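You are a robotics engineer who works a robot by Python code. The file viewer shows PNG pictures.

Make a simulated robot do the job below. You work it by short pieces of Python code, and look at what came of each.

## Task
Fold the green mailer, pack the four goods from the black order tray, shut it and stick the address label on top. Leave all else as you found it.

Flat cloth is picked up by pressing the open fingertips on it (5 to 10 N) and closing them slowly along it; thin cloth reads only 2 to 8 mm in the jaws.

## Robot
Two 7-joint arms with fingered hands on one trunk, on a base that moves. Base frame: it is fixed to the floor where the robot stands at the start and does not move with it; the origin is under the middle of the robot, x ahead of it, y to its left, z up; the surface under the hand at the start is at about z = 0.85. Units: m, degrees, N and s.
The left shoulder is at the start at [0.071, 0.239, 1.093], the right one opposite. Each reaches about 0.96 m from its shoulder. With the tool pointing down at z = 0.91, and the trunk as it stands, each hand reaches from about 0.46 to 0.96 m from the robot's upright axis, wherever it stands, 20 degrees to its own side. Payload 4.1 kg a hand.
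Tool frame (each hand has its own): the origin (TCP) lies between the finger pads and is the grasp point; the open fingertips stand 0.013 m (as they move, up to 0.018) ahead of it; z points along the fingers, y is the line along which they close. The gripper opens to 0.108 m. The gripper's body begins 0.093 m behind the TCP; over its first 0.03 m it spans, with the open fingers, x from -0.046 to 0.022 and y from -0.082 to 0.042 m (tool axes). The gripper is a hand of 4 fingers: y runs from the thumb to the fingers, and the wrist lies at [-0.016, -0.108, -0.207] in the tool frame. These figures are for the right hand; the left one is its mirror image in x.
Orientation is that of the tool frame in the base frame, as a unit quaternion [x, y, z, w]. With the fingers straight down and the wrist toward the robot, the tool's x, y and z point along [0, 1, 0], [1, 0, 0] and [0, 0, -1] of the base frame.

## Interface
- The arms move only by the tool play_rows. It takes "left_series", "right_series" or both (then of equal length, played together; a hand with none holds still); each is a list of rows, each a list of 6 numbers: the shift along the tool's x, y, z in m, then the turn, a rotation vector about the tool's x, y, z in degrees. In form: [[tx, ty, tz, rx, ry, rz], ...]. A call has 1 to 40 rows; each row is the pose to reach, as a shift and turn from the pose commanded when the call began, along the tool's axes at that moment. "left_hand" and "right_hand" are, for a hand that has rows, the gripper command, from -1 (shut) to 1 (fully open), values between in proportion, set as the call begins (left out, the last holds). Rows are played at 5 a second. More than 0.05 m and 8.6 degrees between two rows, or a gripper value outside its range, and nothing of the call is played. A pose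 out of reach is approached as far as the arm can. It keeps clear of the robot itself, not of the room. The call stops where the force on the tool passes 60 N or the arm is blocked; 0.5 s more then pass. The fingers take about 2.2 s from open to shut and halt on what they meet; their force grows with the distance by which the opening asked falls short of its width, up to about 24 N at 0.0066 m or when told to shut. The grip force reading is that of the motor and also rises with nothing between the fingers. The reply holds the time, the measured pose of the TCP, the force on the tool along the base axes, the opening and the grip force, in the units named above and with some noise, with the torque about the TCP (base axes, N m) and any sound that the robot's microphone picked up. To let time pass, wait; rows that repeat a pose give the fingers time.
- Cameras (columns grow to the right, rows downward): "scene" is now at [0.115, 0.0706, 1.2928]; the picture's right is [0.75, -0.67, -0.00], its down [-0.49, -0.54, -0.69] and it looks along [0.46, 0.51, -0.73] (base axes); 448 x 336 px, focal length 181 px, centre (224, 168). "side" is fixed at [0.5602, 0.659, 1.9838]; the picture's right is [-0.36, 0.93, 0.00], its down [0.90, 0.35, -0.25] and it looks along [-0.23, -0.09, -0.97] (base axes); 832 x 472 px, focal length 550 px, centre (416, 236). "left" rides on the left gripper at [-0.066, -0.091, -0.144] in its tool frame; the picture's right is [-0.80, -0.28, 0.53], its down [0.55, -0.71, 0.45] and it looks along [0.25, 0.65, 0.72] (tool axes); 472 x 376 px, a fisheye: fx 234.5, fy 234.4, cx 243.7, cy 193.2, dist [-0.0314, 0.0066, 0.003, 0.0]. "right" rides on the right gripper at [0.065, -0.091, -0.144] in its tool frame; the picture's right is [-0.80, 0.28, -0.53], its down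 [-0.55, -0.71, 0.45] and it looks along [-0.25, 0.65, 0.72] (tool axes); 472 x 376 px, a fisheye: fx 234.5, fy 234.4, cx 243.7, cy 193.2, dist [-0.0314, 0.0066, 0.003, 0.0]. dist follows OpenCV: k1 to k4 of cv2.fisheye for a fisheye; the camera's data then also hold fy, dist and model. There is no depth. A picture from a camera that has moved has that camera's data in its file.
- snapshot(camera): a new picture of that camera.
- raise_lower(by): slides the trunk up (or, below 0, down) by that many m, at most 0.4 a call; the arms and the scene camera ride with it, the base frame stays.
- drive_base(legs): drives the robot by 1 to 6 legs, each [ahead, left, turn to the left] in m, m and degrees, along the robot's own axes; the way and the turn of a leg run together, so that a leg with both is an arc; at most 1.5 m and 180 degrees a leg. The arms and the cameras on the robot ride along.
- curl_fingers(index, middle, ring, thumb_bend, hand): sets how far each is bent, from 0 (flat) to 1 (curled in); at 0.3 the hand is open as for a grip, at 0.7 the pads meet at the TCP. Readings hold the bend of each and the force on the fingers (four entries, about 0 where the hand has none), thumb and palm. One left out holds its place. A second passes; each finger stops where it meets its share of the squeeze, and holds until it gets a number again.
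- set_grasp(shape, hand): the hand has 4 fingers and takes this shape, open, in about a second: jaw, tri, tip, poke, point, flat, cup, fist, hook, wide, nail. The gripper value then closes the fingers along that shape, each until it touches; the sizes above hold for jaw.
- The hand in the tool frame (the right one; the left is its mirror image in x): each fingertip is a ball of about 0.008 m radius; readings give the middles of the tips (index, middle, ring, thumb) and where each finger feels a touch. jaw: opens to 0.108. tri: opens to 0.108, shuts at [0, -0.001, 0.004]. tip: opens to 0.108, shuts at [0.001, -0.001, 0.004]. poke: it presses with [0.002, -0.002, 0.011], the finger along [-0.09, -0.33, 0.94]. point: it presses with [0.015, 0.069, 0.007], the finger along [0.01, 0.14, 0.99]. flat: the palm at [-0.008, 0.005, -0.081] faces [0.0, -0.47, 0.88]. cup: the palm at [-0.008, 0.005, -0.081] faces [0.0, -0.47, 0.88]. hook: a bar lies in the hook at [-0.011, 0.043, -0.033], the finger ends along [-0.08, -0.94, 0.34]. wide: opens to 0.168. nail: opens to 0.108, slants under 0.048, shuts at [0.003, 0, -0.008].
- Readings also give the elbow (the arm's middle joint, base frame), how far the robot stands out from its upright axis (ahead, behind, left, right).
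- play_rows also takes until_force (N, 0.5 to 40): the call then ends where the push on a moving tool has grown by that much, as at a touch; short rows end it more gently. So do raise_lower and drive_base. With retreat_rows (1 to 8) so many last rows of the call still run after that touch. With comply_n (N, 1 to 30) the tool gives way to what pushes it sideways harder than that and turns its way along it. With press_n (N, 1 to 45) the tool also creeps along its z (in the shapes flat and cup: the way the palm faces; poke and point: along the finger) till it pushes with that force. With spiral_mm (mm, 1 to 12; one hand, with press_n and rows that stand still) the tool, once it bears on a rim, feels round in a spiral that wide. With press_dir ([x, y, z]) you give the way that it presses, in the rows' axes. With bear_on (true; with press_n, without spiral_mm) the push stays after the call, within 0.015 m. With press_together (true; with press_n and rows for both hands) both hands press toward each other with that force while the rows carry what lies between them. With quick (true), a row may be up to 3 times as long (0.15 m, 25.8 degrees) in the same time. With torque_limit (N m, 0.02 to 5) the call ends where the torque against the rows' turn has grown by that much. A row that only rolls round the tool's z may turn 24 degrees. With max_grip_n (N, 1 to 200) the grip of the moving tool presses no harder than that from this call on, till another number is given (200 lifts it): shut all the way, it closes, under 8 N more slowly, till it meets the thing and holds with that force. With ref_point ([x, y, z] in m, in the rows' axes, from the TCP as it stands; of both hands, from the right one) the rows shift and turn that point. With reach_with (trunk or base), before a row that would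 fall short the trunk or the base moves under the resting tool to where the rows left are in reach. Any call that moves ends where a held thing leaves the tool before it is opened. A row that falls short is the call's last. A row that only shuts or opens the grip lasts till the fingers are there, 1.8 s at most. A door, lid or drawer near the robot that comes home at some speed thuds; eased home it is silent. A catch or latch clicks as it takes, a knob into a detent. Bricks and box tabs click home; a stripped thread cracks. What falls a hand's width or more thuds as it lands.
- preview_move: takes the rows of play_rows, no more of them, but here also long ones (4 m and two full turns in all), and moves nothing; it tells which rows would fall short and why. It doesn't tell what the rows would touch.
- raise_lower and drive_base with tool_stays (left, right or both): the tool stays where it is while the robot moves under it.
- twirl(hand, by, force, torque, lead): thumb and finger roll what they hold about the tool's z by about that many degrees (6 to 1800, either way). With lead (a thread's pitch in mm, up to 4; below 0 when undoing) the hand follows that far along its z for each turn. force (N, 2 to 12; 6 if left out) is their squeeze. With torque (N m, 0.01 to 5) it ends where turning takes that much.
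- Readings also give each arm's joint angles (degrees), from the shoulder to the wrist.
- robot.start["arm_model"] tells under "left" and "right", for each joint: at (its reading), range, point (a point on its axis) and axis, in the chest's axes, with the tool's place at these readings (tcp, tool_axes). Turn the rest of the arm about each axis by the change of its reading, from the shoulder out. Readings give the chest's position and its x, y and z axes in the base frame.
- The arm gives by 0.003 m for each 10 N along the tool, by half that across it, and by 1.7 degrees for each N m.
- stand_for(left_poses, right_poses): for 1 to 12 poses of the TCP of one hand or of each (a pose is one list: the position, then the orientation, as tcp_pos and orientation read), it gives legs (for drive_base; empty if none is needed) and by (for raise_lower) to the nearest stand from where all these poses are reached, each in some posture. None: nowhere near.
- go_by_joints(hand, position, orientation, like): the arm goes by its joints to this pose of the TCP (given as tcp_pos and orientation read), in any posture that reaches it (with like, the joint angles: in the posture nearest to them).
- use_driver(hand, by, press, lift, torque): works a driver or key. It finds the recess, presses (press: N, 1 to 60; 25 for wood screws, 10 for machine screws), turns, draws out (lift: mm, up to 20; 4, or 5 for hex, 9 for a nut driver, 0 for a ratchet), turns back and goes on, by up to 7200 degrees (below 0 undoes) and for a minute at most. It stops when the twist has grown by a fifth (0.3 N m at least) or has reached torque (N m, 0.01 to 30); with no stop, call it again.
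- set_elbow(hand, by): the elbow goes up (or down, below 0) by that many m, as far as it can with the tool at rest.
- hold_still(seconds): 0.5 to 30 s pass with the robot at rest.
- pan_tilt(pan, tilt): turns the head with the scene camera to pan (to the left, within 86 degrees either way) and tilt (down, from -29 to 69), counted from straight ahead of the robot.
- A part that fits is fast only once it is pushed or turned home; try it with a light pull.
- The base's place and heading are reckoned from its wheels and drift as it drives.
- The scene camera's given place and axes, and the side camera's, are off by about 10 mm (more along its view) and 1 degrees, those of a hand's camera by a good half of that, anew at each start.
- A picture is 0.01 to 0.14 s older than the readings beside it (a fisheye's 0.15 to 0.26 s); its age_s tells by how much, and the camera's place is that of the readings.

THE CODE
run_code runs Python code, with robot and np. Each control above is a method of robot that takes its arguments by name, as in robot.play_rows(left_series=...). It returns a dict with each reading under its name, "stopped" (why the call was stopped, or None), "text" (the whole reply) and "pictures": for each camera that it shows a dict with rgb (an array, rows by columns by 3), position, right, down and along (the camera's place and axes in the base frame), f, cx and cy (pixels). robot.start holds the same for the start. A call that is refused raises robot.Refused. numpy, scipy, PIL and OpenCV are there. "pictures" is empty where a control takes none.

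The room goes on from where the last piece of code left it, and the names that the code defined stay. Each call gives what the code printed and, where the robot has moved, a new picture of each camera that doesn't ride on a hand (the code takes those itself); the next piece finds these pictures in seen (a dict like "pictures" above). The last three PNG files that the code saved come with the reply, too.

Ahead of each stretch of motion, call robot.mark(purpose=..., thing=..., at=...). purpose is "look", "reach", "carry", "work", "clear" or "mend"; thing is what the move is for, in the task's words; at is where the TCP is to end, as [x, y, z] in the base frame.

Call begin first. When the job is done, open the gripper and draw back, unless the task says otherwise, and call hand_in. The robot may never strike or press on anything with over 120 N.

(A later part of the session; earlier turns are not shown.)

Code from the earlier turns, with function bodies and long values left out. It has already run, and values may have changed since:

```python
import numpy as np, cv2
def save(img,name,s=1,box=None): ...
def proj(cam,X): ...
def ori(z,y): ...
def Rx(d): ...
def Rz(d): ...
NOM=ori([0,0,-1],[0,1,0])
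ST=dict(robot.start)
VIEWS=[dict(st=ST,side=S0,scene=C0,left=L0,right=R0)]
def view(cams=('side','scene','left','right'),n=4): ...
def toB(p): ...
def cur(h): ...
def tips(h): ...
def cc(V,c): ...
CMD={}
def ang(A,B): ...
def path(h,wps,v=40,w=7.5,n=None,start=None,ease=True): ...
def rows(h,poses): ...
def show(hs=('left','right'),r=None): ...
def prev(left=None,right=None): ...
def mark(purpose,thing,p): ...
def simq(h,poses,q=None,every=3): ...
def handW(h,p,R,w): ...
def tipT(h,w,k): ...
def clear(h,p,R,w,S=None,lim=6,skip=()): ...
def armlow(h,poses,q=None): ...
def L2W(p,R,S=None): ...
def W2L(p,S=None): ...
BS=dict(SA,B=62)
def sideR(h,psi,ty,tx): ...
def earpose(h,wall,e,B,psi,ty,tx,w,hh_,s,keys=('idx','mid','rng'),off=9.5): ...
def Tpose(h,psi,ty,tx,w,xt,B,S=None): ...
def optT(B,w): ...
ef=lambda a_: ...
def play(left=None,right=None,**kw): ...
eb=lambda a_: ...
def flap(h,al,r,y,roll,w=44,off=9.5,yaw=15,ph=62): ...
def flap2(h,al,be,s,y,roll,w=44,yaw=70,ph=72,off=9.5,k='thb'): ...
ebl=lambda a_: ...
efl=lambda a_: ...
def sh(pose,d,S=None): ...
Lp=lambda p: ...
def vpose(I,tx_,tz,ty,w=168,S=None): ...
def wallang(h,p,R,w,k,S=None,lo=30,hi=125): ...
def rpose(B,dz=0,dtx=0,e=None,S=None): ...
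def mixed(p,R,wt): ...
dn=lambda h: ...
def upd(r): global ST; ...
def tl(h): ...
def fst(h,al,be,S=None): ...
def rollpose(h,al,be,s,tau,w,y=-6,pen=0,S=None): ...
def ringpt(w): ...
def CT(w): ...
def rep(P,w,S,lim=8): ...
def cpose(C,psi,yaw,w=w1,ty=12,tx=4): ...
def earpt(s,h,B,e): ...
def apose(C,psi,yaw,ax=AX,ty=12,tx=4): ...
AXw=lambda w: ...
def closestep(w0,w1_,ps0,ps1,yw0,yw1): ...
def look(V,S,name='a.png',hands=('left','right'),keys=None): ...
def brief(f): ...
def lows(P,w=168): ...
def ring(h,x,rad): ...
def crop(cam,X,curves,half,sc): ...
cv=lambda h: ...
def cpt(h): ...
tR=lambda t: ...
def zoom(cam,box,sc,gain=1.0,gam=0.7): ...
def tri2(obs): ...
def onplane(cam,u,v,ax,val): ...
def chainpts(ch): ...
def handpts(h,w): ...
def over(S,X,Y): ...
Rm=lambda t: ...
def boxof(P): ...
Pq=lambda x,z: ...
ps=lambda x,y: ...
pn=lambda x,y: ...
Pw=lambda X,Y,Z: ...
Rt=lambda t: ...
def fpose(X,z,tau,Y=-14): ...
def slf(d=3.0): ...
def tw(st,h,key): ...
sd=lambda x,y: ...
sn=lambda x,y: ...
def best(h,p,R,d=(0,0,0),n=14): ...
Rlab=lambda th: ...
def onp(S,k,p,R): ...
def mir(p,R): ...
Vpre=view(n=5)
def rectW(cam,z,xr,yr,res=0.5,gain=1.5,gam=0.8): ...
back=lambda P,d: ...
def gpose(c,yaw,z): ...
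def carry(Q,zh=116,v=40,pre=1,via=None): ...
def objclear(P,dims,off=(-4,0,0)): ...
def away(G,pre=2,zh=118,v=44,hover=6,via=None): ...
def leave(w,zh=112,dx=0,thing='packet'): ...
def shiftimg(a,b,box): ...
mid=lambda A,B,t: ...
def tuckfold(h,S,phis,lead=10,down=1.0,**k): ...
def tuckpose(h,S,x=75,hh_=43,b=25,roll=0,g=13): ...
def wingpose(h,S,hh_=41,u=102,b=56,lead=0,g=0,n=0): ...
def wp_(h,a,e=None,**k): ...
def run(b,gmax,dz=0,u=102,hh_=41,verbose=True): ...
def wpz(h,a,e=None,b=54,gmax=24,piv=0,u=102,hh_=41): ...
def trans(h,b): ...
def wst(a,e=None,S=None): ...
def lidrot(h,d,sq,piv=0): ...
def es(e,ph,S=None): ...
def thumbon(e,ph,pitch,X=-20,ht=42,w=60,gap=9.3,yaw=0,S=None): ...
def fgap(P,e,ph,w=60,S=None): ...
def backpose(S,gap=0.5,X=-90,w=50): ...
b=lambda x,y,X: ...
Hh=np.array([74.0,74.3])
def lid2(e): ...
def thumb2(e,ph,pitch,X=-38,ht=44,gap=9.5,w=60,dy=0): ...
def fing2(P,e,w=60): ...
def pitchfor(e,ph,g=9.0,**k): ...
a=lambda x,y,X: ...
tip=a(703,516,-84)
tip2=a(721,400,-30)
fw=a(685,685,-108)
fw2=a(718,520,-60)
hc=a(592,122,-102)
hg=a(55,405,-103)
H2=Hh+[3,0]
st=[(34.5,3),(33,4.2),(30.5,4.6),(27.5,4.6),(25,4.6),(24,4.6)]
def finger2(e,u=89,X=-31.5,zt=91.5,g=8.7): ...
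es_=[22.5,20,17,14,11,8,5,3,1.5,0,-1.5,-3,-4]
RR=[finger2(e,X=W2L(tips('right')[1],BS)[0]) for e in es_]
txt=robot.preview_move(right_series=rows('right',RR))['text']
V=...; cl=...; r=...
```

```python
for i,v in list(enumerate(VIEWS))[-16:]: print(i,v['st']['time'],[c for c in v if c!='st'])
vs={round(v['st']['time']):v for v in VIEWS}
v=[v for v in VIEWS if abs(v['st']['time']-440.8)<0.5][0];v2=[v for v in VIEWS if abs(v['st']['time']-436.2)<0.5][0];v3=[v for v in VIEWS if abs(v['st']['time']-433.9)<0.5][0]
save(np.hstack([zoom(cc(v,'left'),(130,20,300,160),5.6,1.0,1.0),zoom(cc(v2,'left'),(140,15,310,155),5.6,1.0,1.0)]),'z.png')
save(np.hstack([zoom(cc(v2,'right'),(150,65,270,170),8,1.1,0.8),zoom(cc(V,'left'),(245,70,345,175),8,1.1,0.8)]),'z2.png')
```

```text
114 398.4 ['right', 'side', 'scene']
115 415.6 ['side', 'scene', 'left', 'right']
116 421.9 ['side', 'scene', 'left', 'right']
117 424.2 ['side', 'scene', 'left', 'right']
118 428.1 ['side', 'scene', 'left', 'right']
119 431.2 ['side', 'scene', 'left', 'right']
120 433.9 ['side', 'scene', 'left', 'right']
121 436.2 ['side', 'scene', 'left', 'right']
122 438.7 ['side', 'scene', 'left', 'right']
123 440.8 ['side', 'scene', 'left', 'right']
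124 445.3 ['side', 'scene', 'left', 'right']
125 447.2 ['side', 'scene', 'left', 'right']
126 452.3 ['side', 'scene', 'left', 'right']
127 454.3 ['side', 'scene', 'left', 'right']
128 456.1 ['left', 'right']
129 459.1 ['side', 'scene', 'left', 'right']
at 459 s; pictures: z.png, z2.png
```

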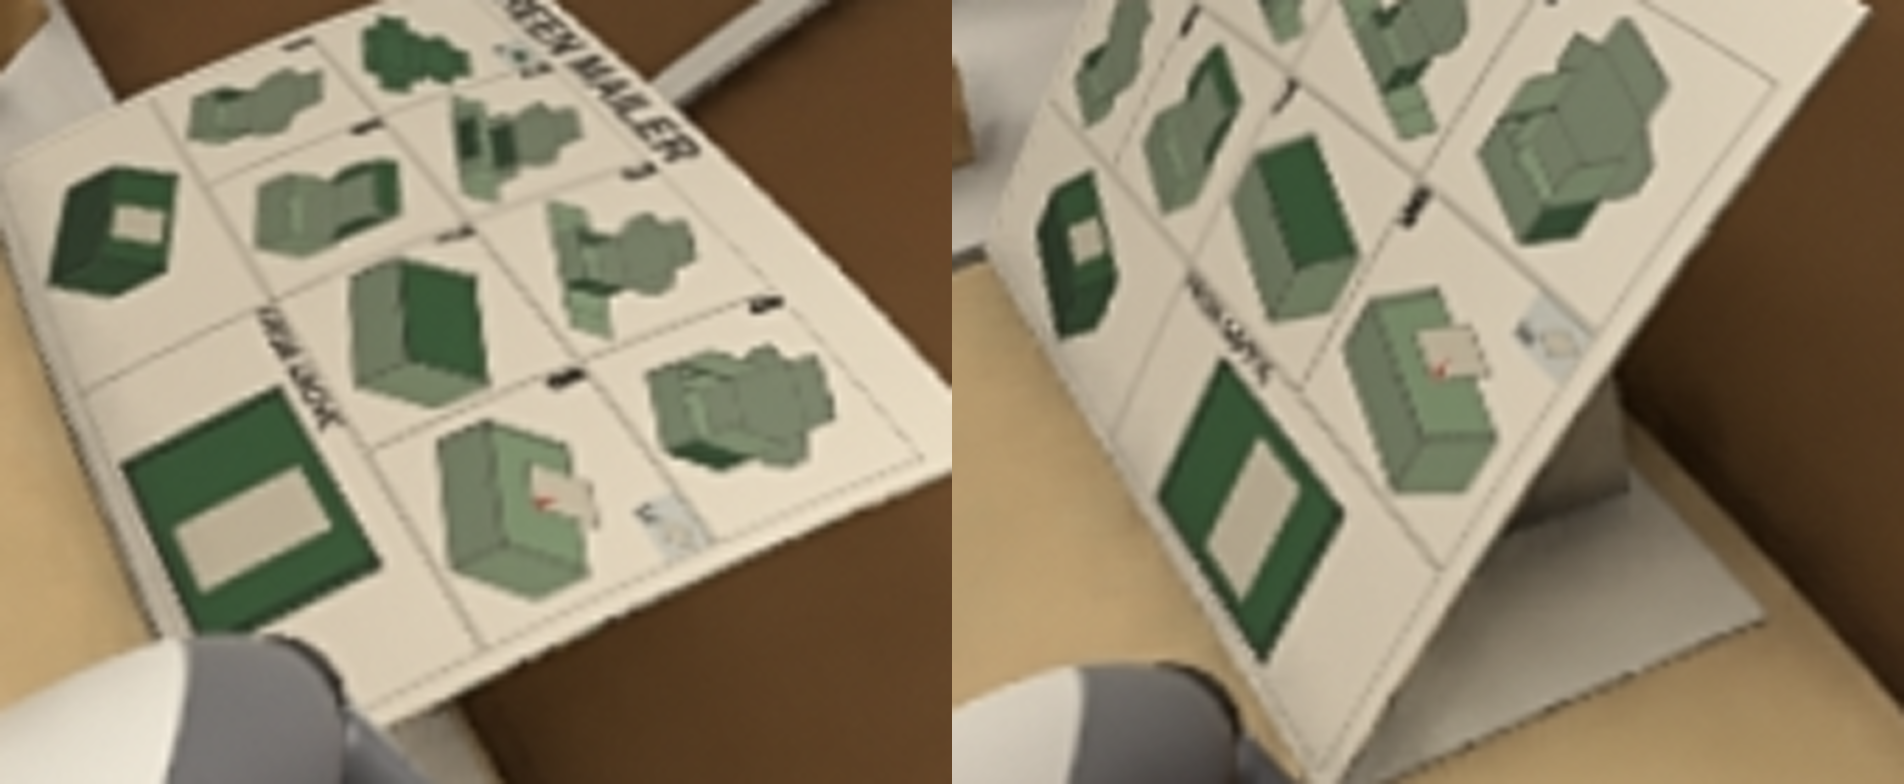

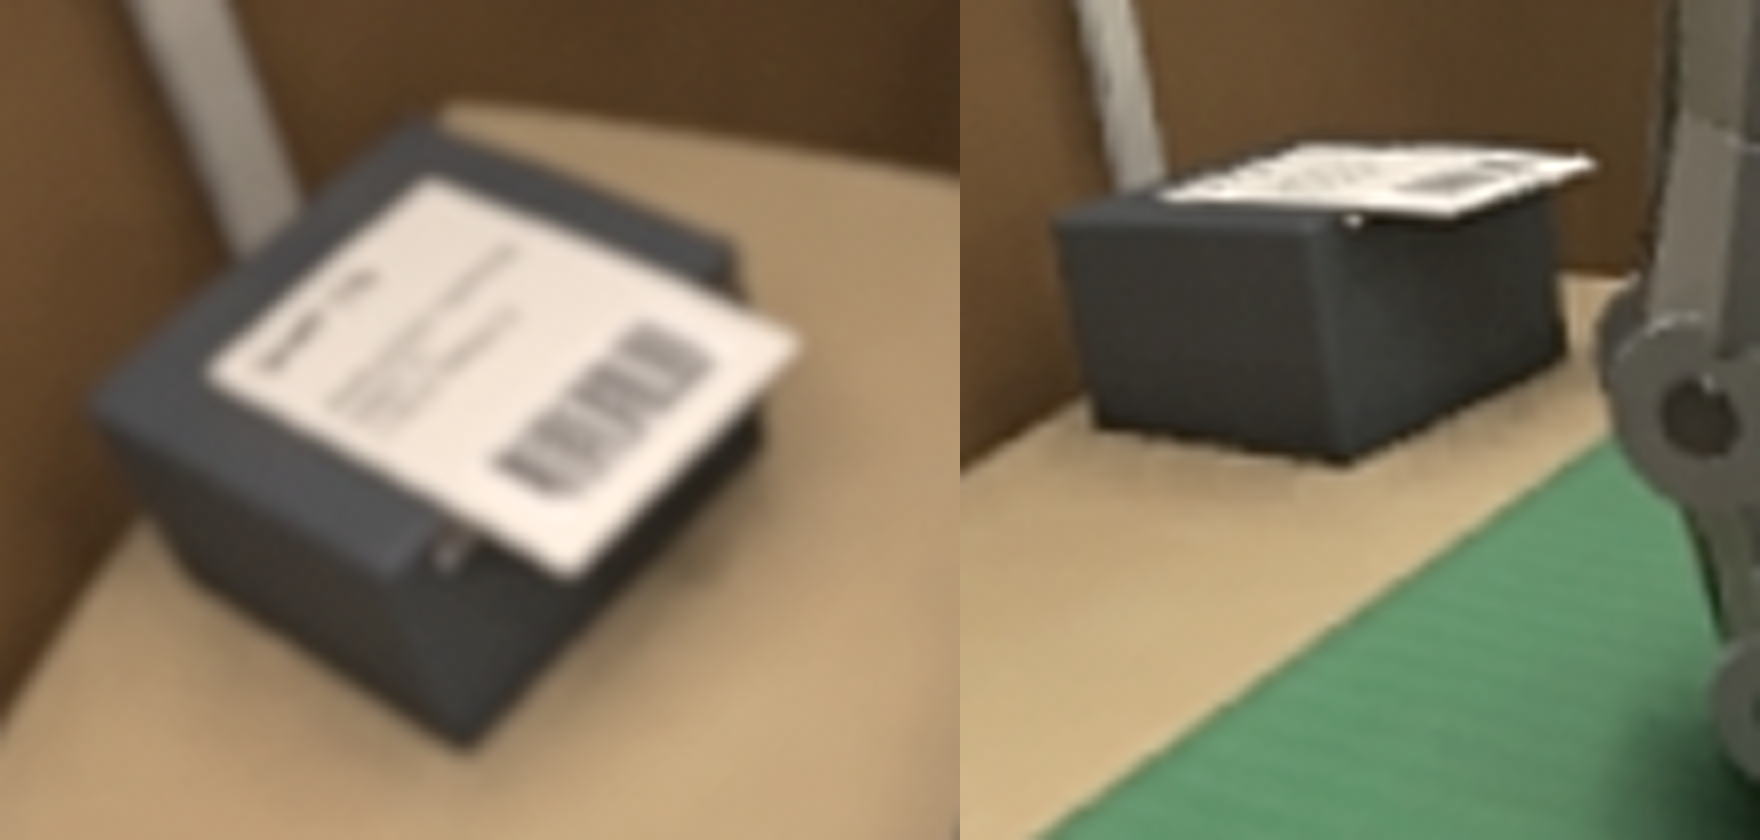

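```python
for bx,lb in(([(1222,358),(1345,515),(1265,665),(1157,497)],[(1262,437),(1300,487),(1243,600),(1205,548)]),):
    Hm=cv2.getPerspectiveTransform(np.float32(bx),np.float32([(-114,76),(114,76),(114,-76),(-114,-76)]));print(cv2.perspectiveTransform(np.float32([lb]),Hm).round())
cr=cc(v2,'right');rr=lambda x,y:(cr,150+x/8,65+y/8);cl=cc(V,'left');ll=lambda x,y:(cl,245+(x-960)/8,70+y/8)
print('nl',tri2([rr(572,580),ll(1452,215)]),'nr',tri2([rr(805,345),ll(1598,163)]),'fl',tri2([rr(207,378),ll(1160,198)]),'printer foot',tri2([rr(467,752),ll(1347,465)]))
LC=np.array([361.5,361.0,70.0]);LYAW=-10.0
def palmup(yaw,th): return Rz(yaw)@Rx(-th)@ori([0,1,0],[0,0,-1])
fw=Rz(LYAW)@[0,1,0];rt=Rz(LYAW)@[1,0,0]
GL=(LC+13*fw+5*rt+[0,0,1],palmup(LYAW,7));PRE=(GL[0]-45*fw+[0,0,3],GL[1])
p,R=cur('right')
R1=Rz(60)@Rx(8)@NOM;R2=Rz(LYAW)@Rx(-38)@ori([0,1,0],[-1,0,-0.55])
wp=[(p+[2,0,14],R),(p+[50,0,50],Rz(22)@NOM),((190,170,160),R1),((300,240,135),R2),(PRE[0]+[-6,-22,14],mid(R2,PRE[1],.85)),PRE]
PA=path('right',wp,v=40,w=8.3)
SC=dict(BS,y=BS['y']+1.5,B=90,L=90,T=90)
print(len(PA),[(i,c) for i,(p_,R_) in enumerate(PA) for c in clear('right',p_,R_,40,SC,lim=15)])
simq('right',PA);print(armlow('right',PA));prev(right=PA)
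for w in(4,24): X,r_,N=handW('right',*GL,w);i=(X[:,2]-r_).argmin();print(w,N[i],X[i].round(),(X[i,2]-r_[i]).round())
```

```text
[[[-17.  59.]
  [ 54.  58.]
  [ 55. -58.]
  [-20. -61.]]]
nl (array([324.79668183, 370.7284741 ,  68.72414642]), [0.6, 0.5]) nr (array([401.5755886 , 357.56883776,  68.57444313]), [0.4, 0.3]) fl (array([345.64529118, 481.82270563,  70.95394537]), [1.2, 0.9]) printer foot (array([314.14672826, 409.73883169,  -3.53319746]), [0.7, 0.5])
27 [(0, 'L:midT 13')]
0 [65, 24, -67, 110, 43, -101, 95] elbow [370.   1. 265.] 
3 [64, 37, -68, 121, 39, -87, 76] elbow [449. -12. 288.] 
6 [60, 53, -64, 125, 48, -61, 47] elbow [549. -60. 317.] 
9 [63, 64, -65, 119, 72, -44, 7] elbow [594. -91. 365.] 
12 [64, 67, -69, 120, 68, -43, -14] elbow [ 604. -100.  379.] 
15 [63, 69, -73, 119, 58, -40, -32] elbow [ 613. -110.  380.] 
18 [64, 69, -79, 117, 48, -41, -49] elbow [ 611. -108.  380.] 
21 [67, 64, -87, 113, 39, -50, -60] elbow [591. -87. 376.] 
24 [68, 59, -95, 105, 26, -56, -71] elbow [565. -64. 358.] 
26 [68, 56, -98, 99, 21, -57, -75] elbow [551. -55. 347.] 
[223, 233, 240, 246, 251, 260, 271, 286, 295, 299, 299, 297, 292, 285, 276, 266, 253, 242, 237, 229, 218, 204, 187, 167, 146, 127, 119]
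every row is in reach
right fingertips at the last pose, as now bent (base frame): [[0.651, 0.229, 0.89], [0.648, 0.247, 0.891], [0.642, 0.264, 0.89], [0.657, 0.242, 0.965]]
4 mid0 [353. 339.  30.] 20.0
24 mid0 [352. 337.  26.] 16.0
at 459 s; pictures: scene, side
```

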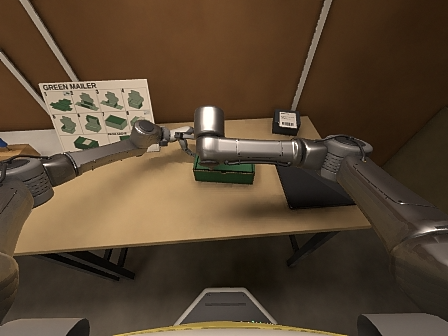

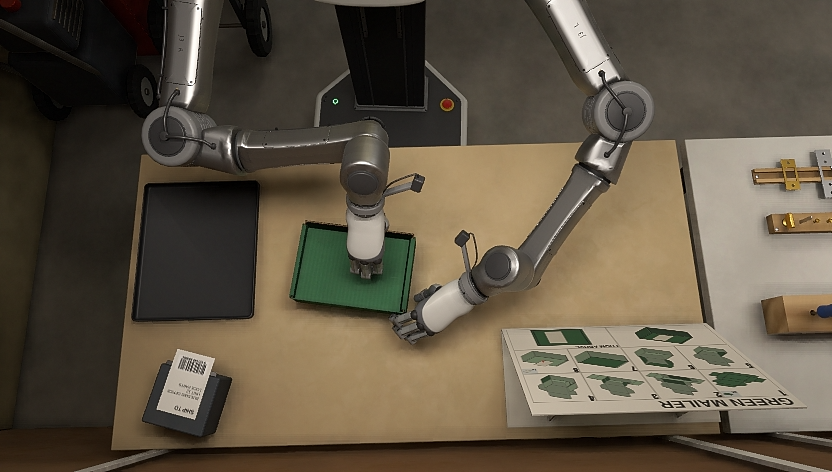

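```python
LC=np.array([362.3,362.5,69.5])
GL=(LC+13*fw+5*rt+[0,0,1],palmup(LYAW,9));PRE=(GL[0]-45*fw+[0,0,9],GL[1])
p,R=cur('right')
Rm=Rz(-7)@ori([0.707,0.45,-0.55],[-0.707,0.45,-0.55])
wp=[(p+[2,0,14],R),(p+[55,8,48],mid(R,Rm,.3)),((235,205,150),Rm),(PRE[0]+[-22,-38,36],mid(Rm,PRE[1],.7)),PRE]
PA=path('right',wp,v=40,w=8.4)
low=[(lambda X,r_,N:round((X[:,2]-r_).min()))(*handW('right',*P,30)) for P in PA]
bad=[(i,c) for i,(p_,R_) in enumerate(PA) for c in clear('right',p_,R_,40,SC,lim=12)]
print(len(PA),bad,low);simq('right',PA,every=4)
txt=robot.preview_move(right_series=rows('right',PA))['text'];print(txt[:100])
if not [b for b in bad if b[0]>0] and min(low)>22 and 'every row is in reach' in txt:
    mark('reach','address label',GL[0])
    r=play(right=PA+[PA[-1]],rg=26,max_grip_n=200)
    V=view(n=4)
    save(np.hstack([zoom(cc(V,'left'),(222,60,472,360),3.2,1.5,0.8),zoom(cc(V,'right'),(0,0,472,376),2.4,1.2,0.8).repeat(1,0)[:902]][:1]+[cv2.resize(zoom(cc(V,'right'),(0,0,472,376),2.4,1.2,0.8),(1133,960))]),'z.png')
    save(np.hstack([rectW(cc(V,'right'),70,(290,460),(320,500),0.25,gain=1.0),rectW(cc(Vpre,'side'),70,(290,460),(320,500),0.25,gain=1.0)]),'z2.png')
```

```text
24 [] [93, 108, 118, 123, 124, 125, 125, 125, 124, 124, 123, 122, 120, 115, 109, 102, 95, 85, 75, 65, 53, 39, 29, 24]
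0 [65, 24, -67, 109, 43, -101, 95] elbow [369.   1. 265.] 
4 [74, 31, -72, 112, 50, -101, 67] elbow [397.  15. 331.] 
8 [78, 40, -81, 115, 49, -95, 38] elbow [441.   9. 371.] 
12 [81, 47, -91, 116, 42, -86, 8] elbow [483.  -7. 400.] 
16 [82, 53, -102, 113, 36, -73, -22] elbow [514. -24. 417.] 
20 [83, 55, -112, 106, 28, -57, -50] elbow [528. -33. 422.] 
23 [83, 54, -118, 100, 25, -49, -62] elbow [524. -31. 417.] 
every row is in reach
right fingertips at the last pose, as now bent (base frame): [[0.651, 0.228, 0
  | time: 464.1
  | right joints allow a turn about the tool's z of: [180.0, -160.0]
right p [362.6 331.2  81.8] dcmd [0.9 1.1 2.3] 0.3 F [-0.4 -0.1  0. ] w 26.3 ff [0.0, 0.0, 0.0, 0.1, 0.0, 0.1] q [83, 55, -117, 101, 24, -50, -62]
   tips [[371.7, 329.3, 60.7], [353.1, 334.4, 59.8], [334.7, 333.3, 60.3], [362.4, 338.0, 103.4]]
at 464 s; pictures: scene, side, z.png, z2.png
```

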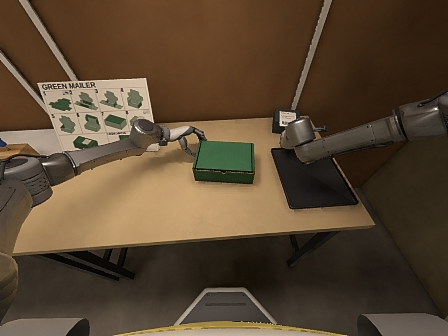

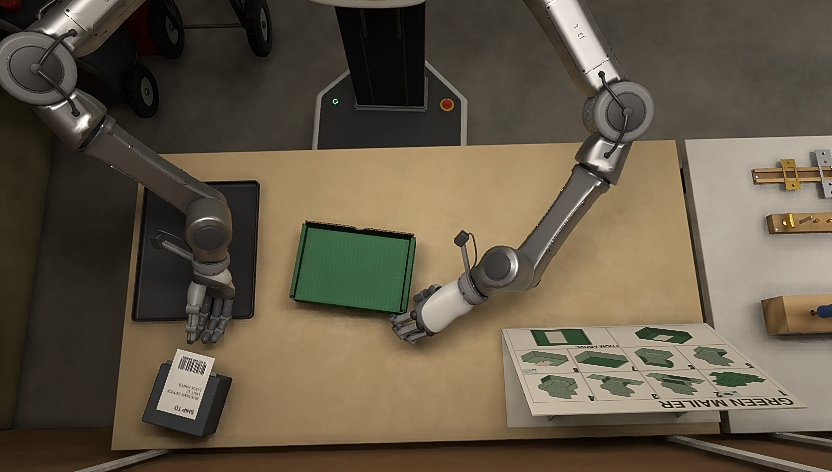

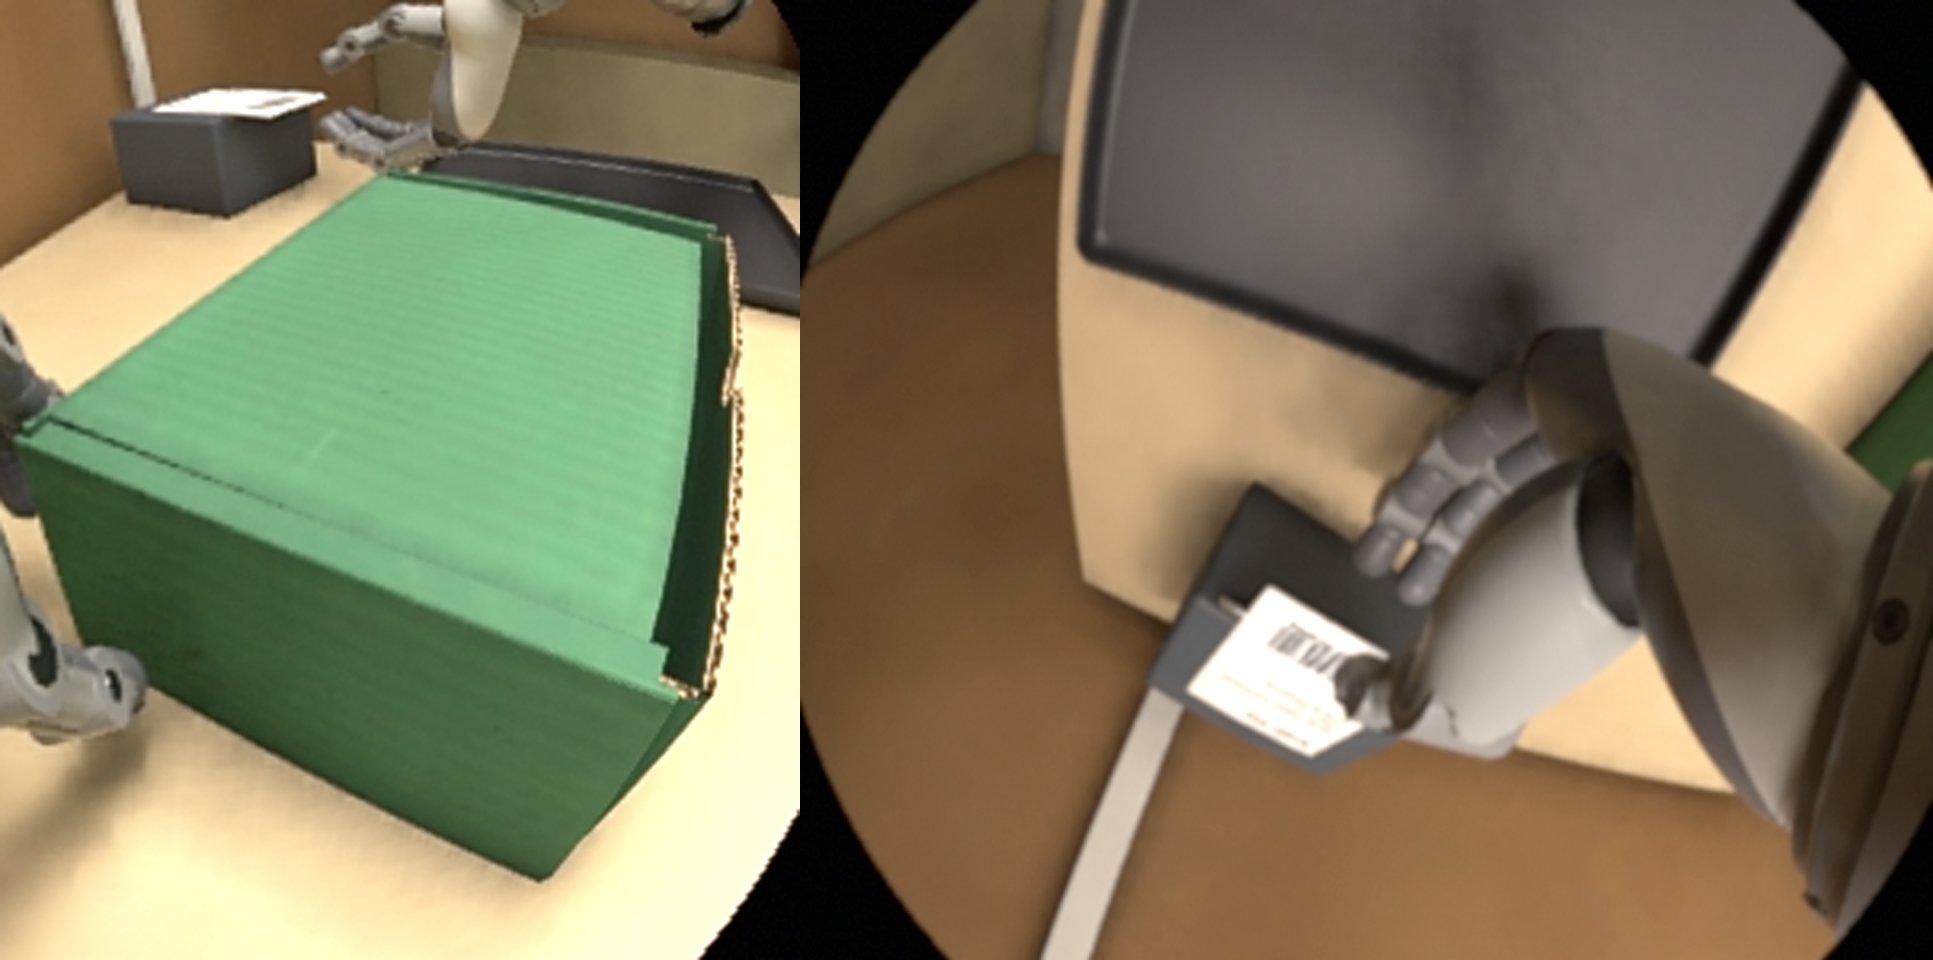

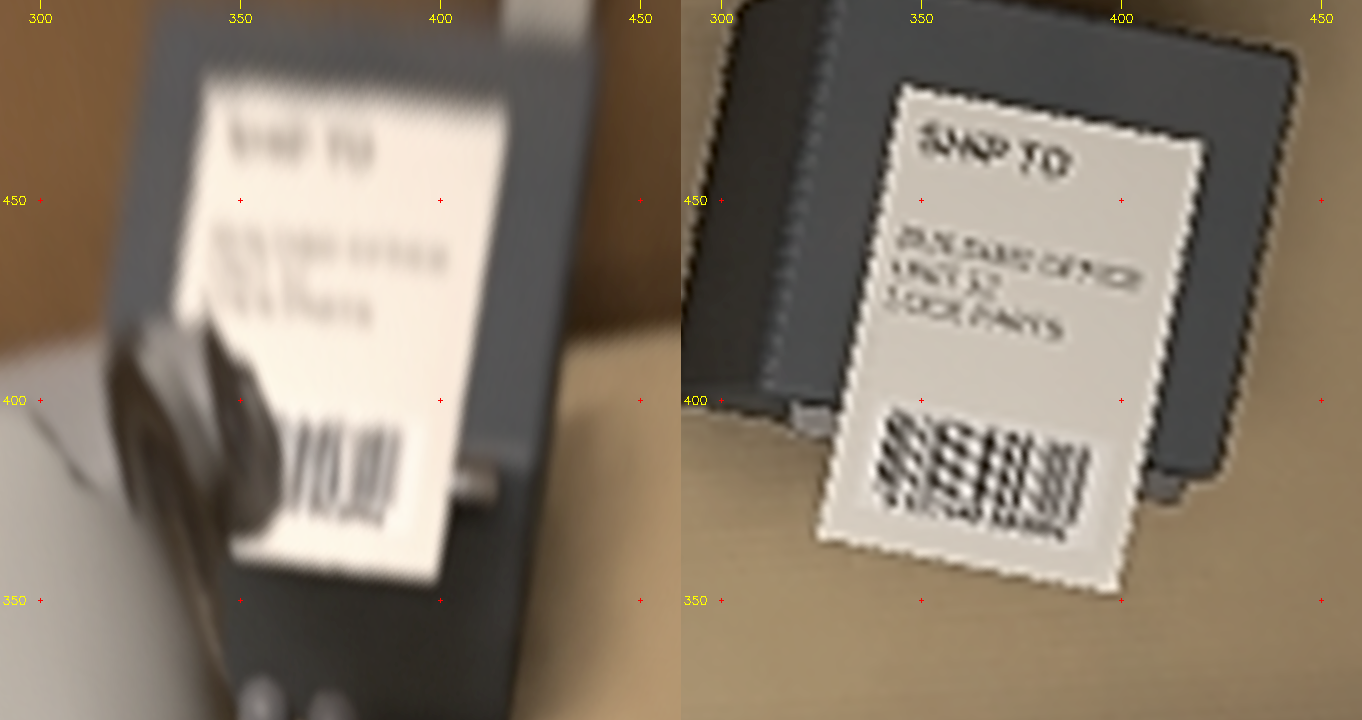

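```python
LC=np.array([362.3,361.3,69.8])
GL=(LC+9*fw+5*rt+[0,0,0.3],palmup(LYAW,8))
PA=path('right',[(GL[0]-22*fw+[0,0,2.5],GL[1]),GL],v=16,n=5)
r=play(right=PA,rg=20,quiet=True)
r=play(right=[GL]*4,rg=0,max_grip_n=10)
print(tw(ST,'right','touch') if 'right_touch' in r else None)
V=view(n=3)
save(np.hstack([zoom(cc(V,'left'),(245,60,375,150),7,1.3,0.8),zoom(cc(V,'right'),(120,170,340,324),4.09,1.1,0.8)[:630]]),'z.png')
```

```text
| time: 466.8
  | right_touch: [[0.0058, -0.0003, 0.0036], -, -, [0.0008, -0.0021, 0.0039]]
  | right joints allow a turn about the tool's z of: [210.0, -160.0]
right p [370. 370.  72.] dcmd [1.2 0.7 1.9] 0.2 F [-0.6  1.4  2.7] w 0.8 ff [0.8, 0.1, 0.2, 0.1, 4.9, 0.1] q [82, 52, -117, 92, 26, -44, -65]
   tips [[378.5, 371.7, 67.1], [360.4, 373.6, 65.4], [342.3, 375.4, 68.0], [371.9, 374.4, 80.3]]
[[376.3, 372.6, 71.8], None, None, [371.5, 374.0, 73.5]]
at 467 s; pictures: scene, side, z.png
```

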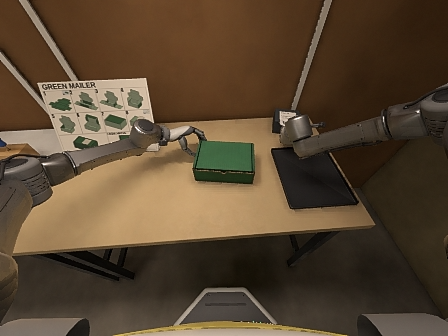

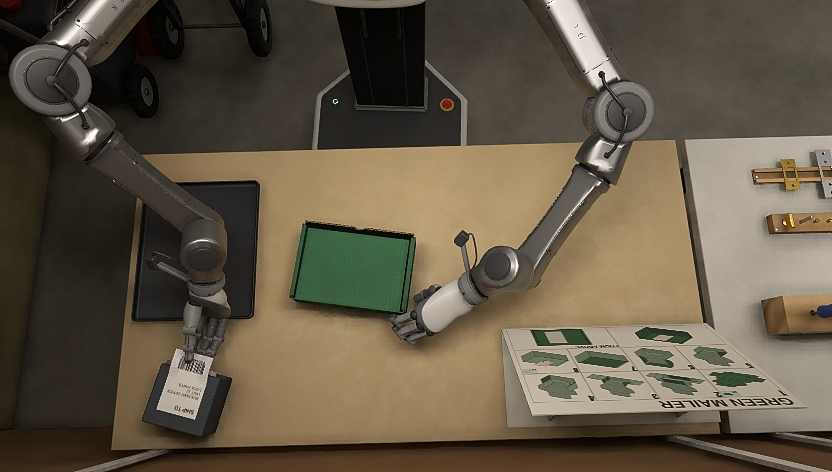

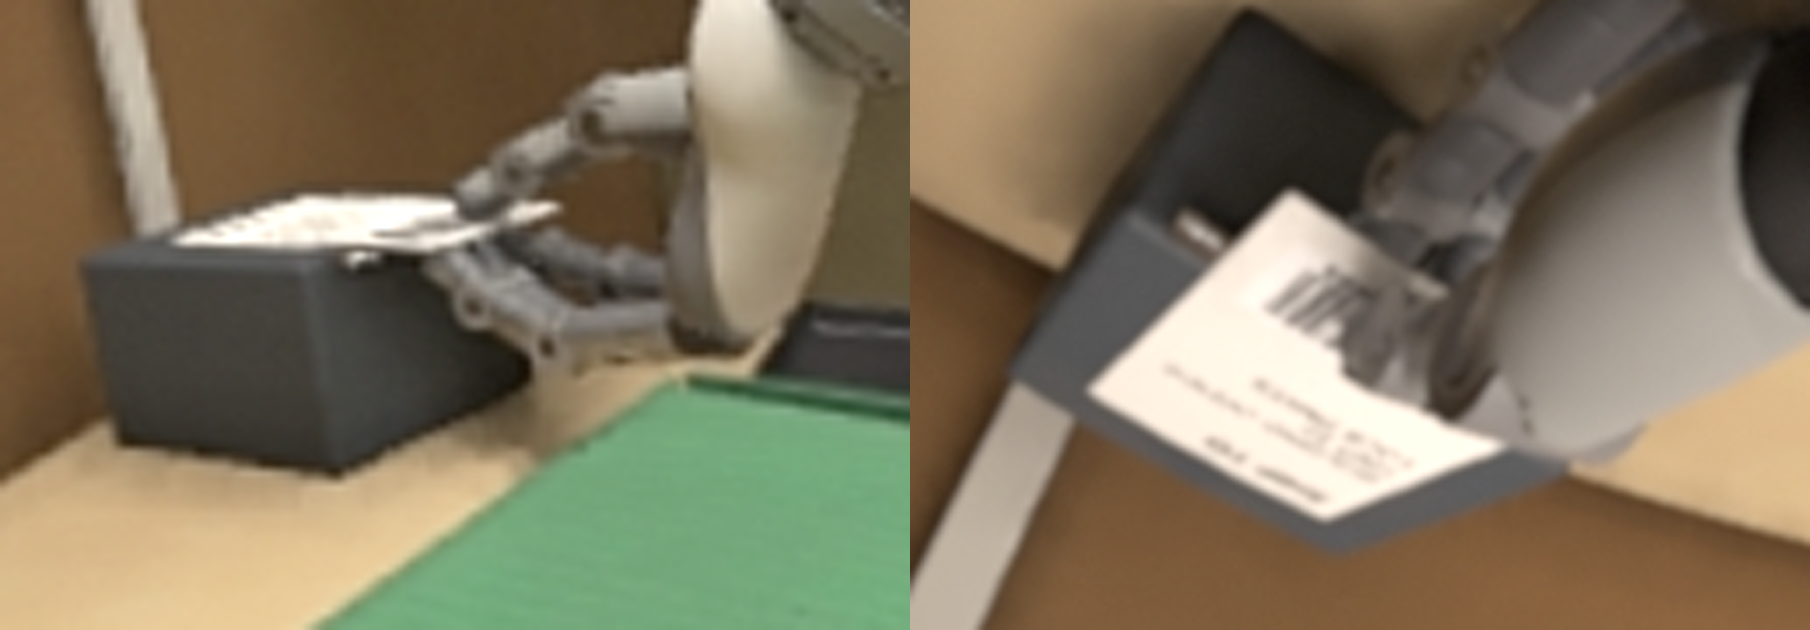

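```python
P=(GL[0]+[0,0,1.5],GL[1])
r=play(right=[P]*2)
print(tw(ST,'right','touch') if 'right_touch' in r else None)
mark('carry','address label',P[0]-25*fw+[0,0,10])
r=play(right=[(P[0]-d*fw+[0,0,z],P[1]) for d,z in((2,.5),(6,1.5),(12,4),(18,7),(24,10))],until_force=7)
V=view(n=3)
save(np.hstack([zoom(cc(V,'left'),(245,60,375,150),7,1.3,0.8),zoom(cc(V,'right'),(120,170,340,324),4.09,1.1,0.8)[:630]]),'z.png')
```

```text
| time: 467.7
  | right_touch: [[0.0062, -0.0008, 0.0029], [-0.0102, -0.0001, 0.0014], -, [0.001, -0.0005, 0.0044]]
  | right joints allow a turn about the tool's z of: [200.0, -160.0]
right p [369.4 369.6  72.5] dcmd [0.7 0.3 0.9] 0.4 F [1.9 1.5 2.7] w 0.0 ff [3.5, 1.4, 0.1, 0.0, 8.0, 0.0] q [82, 52, -117, 92, 26, -45, -65]
   tips [[377.6, 371.3, 68.3], [359.9, 373.3, 65.9], [342.0, 375.0, 69.3], [370.7, 373.1, 79.4]]
[[376.1, 371.4, 72.9], [359.7, 372.8, 72.4], None, [371.2, 373.7, 72.4]]
STOPPED: stopped in row 3 (right hand): the force on the tool changed by as much as was asked; the commanded pose now lies on the row's line, as far along as the tool got
  | time: 468.9
  | right_touch: [[0.0063, 0.0002, 0.0036], [-0.0097, 0.0012, 0.0026], -, [0.0015, -0.0002, 0.0044]]
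  | right joints allow a turn about the tool's z of: [200.0, -160.0]
  | stopped in row 3 (right hand): the force on the tool changed by as much as was asked; the commanded pose now lies on the row's line, as far along as the tool got
right p [368.1 367.5  73.2] dcmd [0. 0. 0.] 0.0 F [ 0.1 -1.2  0.4] w 0.0 ff [4.4, 2.3, 0.2, 0.0, 8.2, 0.0] q [82, 52, -117, 92, 26, -45, -65]
   tips [[376.5, 368.4, 67.5], [358.7, 371.7, 64.8], [340.6, 372.7, 70.0], [370.0, 371.8, 79.3]]
at 469 s; pictures: scene, side, z.png
```

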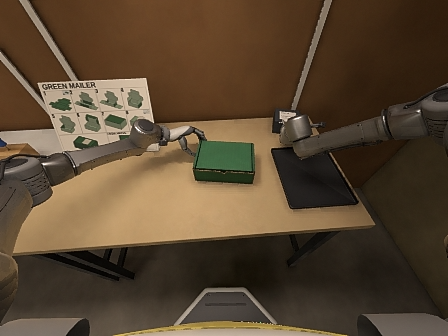

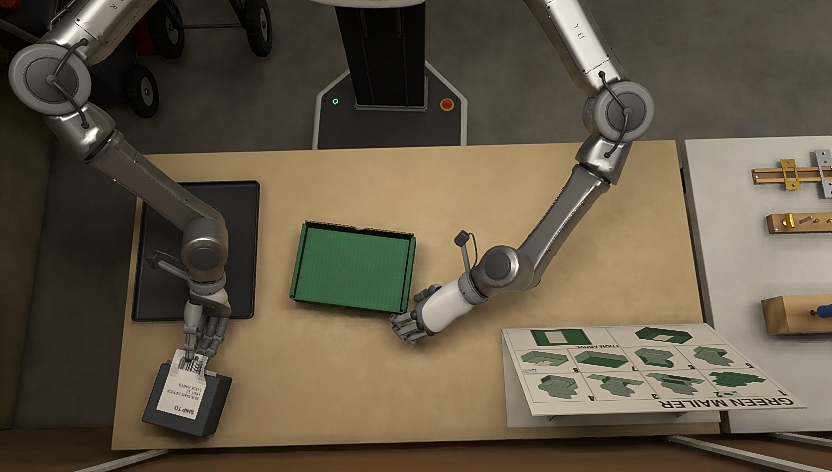

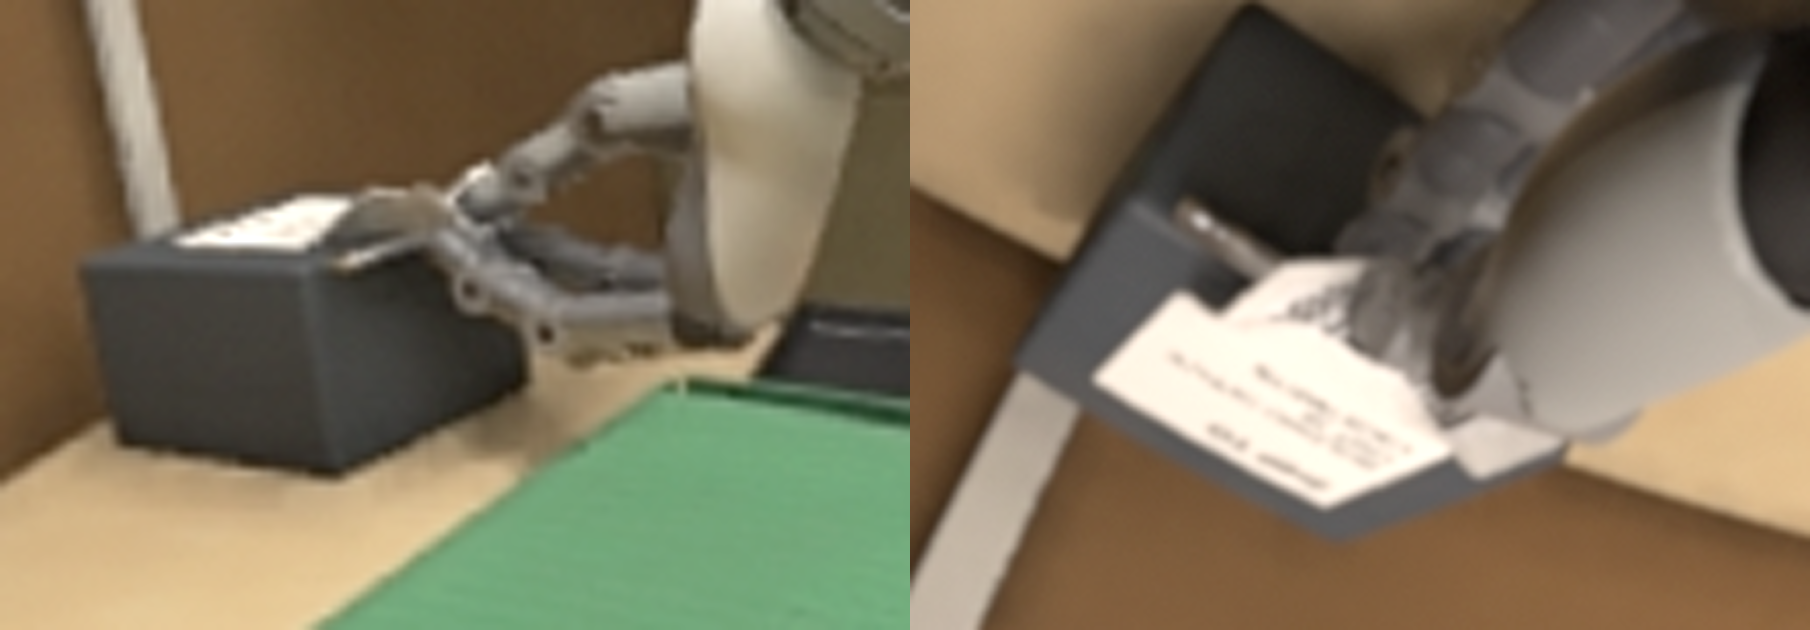

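```python
print(cur('right')); print(cur('left'))
print(GL,LC,fw,rt)
```

```text
(array([368.13927325, 367.46104307,  73.2       ]), array([[ 0.9849564 , -0.02181485,  0.17142056],
       [-0.17279595, -0.13333427,  0.97589115],
       [ 0.00156732, -0.99083101, -0.13509796]]))
(array([-36.19756961, 252.3299547 ,  40.5       ]), array([[-0.65564976,  0.56608147,  0.49967506],
       [ 0.63195703,  0.7735678 , -0.04715049],
       [-0.41322355,  0.28485896, -0.86492871]]))
(array([368.78687236, 369.29502889,  70.1       ]), array([[ 0.98480775, -0.02416716,  0.17195825],
       [-0.17364818, -0.13705875,  0.97522367],
       [ 0.        , -0.99026807, -0.1391731 ]])) [362.3 361.3  69.8] [0.17364818 0.98480775 0.        ] [ 0.98480775 -0.17364818  0.        ]
at 469 s; pictures: none, as the robot has not moved
```

```python
V=view()
u=proj(V['side'],toB([368,410,72]));print(u)
b=[int(u[0])-70,int(u[1])-60,int(u[0])+70,int(u[1])+60]
save(zoom(V['side'],b,7,1.0,0.9),'a.png')
save(np.hstack([zoom(V['right'],[0,0,472,376],2,1,0.8),zoom(V['left'],[0,0,472,376],2,1,0.8)]),'b.png')
u=proj(V['scene'],toB([368,410,72]));print(u)
b=[int(u[0])-40,int(u[1])-35,int(u[0])+40,int(u[1])+35]
save(zoom(V['scene'],b,10,1.0,0.9),'c.png')
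show()
```

```text
[181.53363549 385.97251924]
[289.22042206 120.52107556]
left p [-36.2 252.3  40.5] dcmd [-1.1 -0.2 -0.3] 0.2 F [ 0.4 -0.  -0.2] w 50.2 ff [0.0, 0.0, 0.1, 0.0, 0.0, 0.0] q [54, 49, -73, 72, -39, 25, 132]
   tips [[-10.0, 271.9, 48.8], [-21.8, 283.8, 42.3], [-35.3, 295.5, 37.9], [-54.9, 228.7, 27.7]]
right p [368.1 367.5  73.2] dcmd [0. 0. 0.] 0.0 F [ 0.1 -1.2  0.4] w 0.0 ff [4.4, 2.3, 0.2, 0.0, 8.2, 0.0] q [82, 52, -117, 92, 26, -45, -65]
   tips [[376.5, 368.4, 67.5], [358.7, 371.7, 64.8], [340.6, 372.7, 70.0], [370.0, 371.8, 79.3]]
at 469 s; pictures: a.png, b.png, c.png
```

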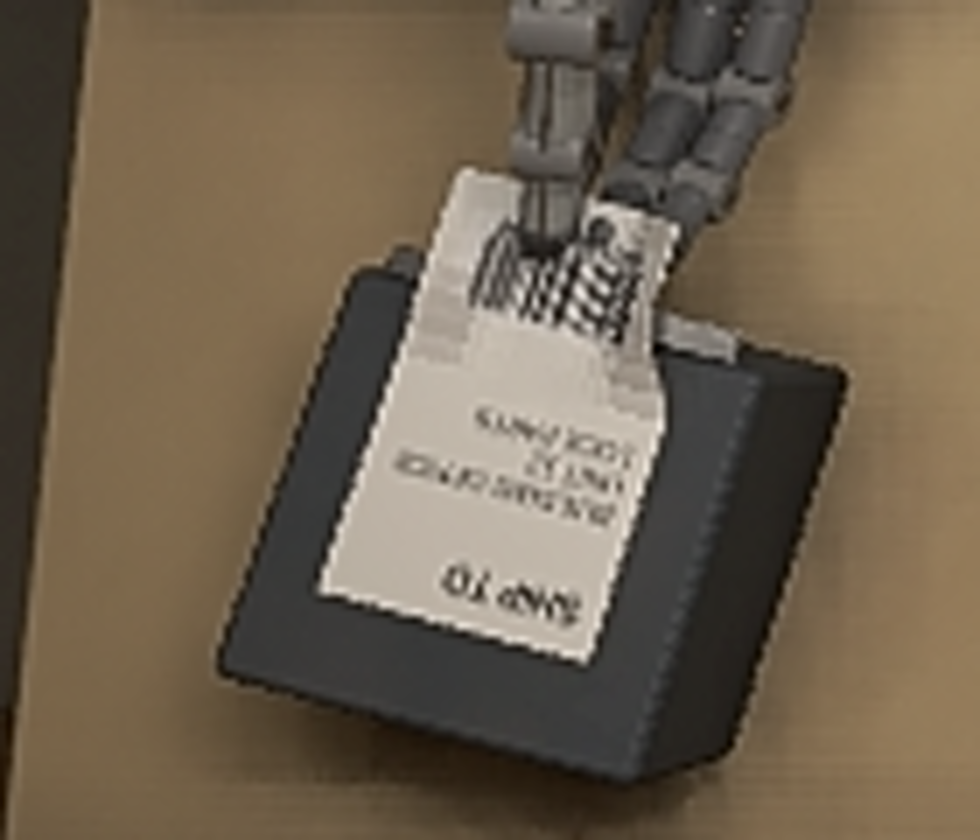

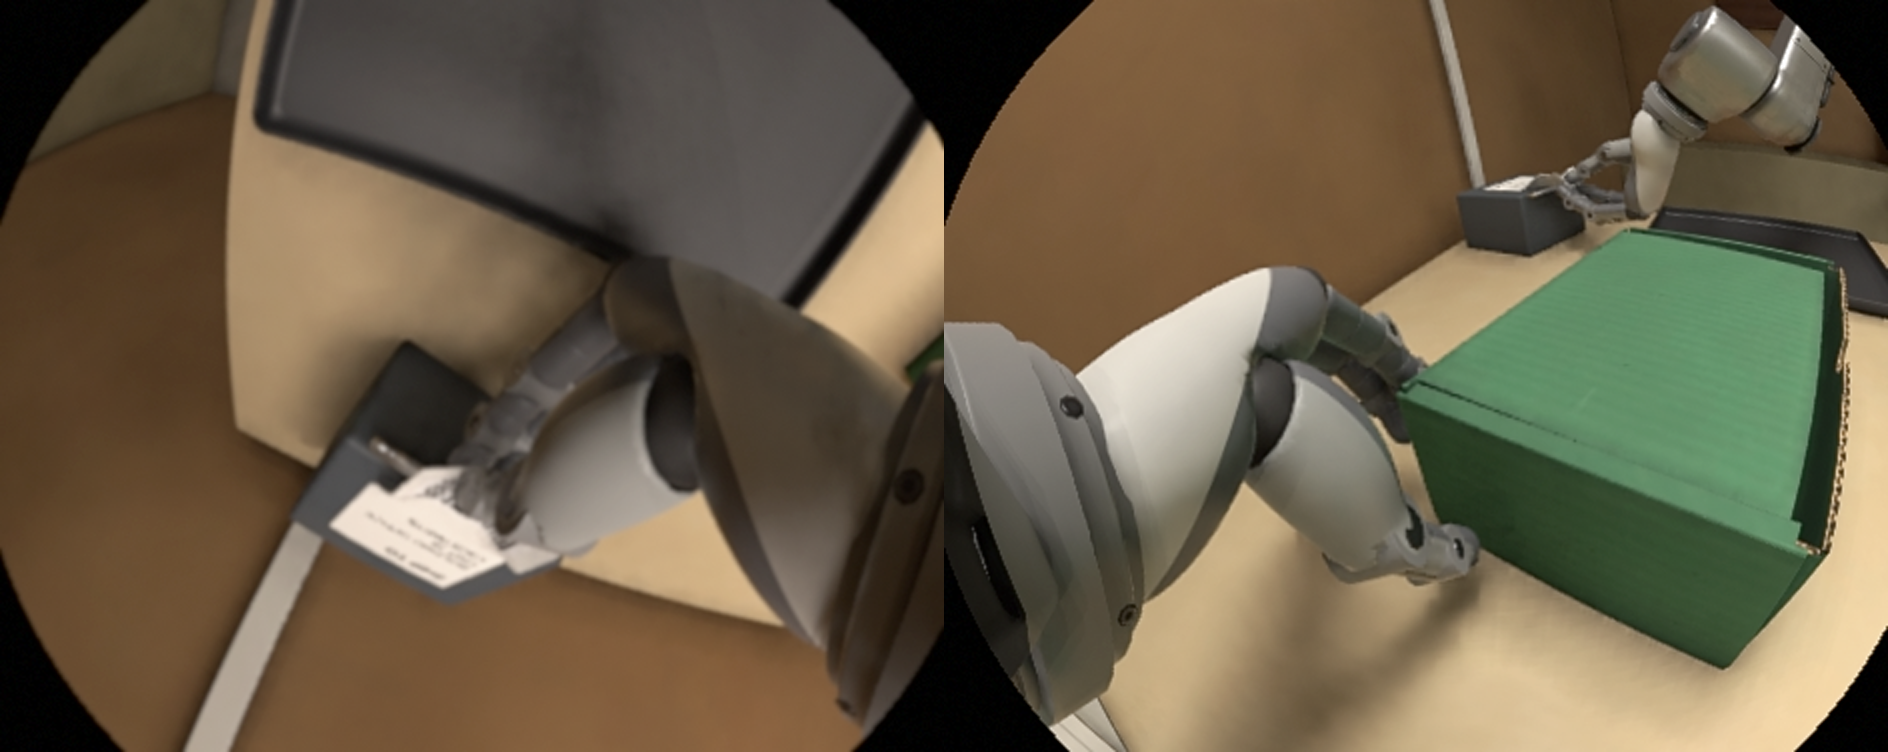

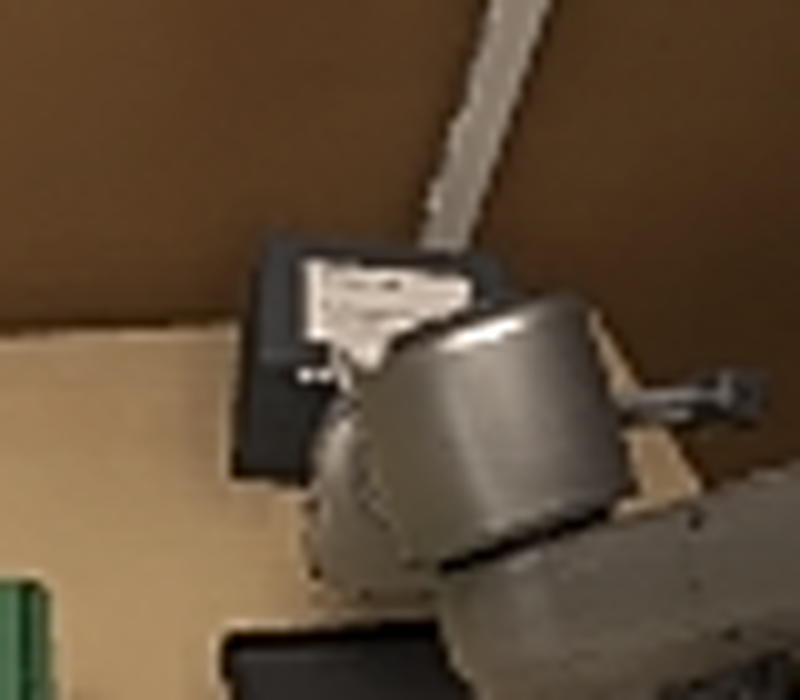

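```python
V=view(('left','right','side'),n=12)
save(zoom(V['left'],[245,70,345,135],12,1,0.9),'a.png')
save(zoom(V['right'],[140,190,300,310],7,1,0.9),'b.png')
save(rectW(V['side'],72.5,[300,460],[330,510],0.2,1.0,0.9),'c.png')
```

```text
at 469 s; pictures: a.png, b.png, c.png
```

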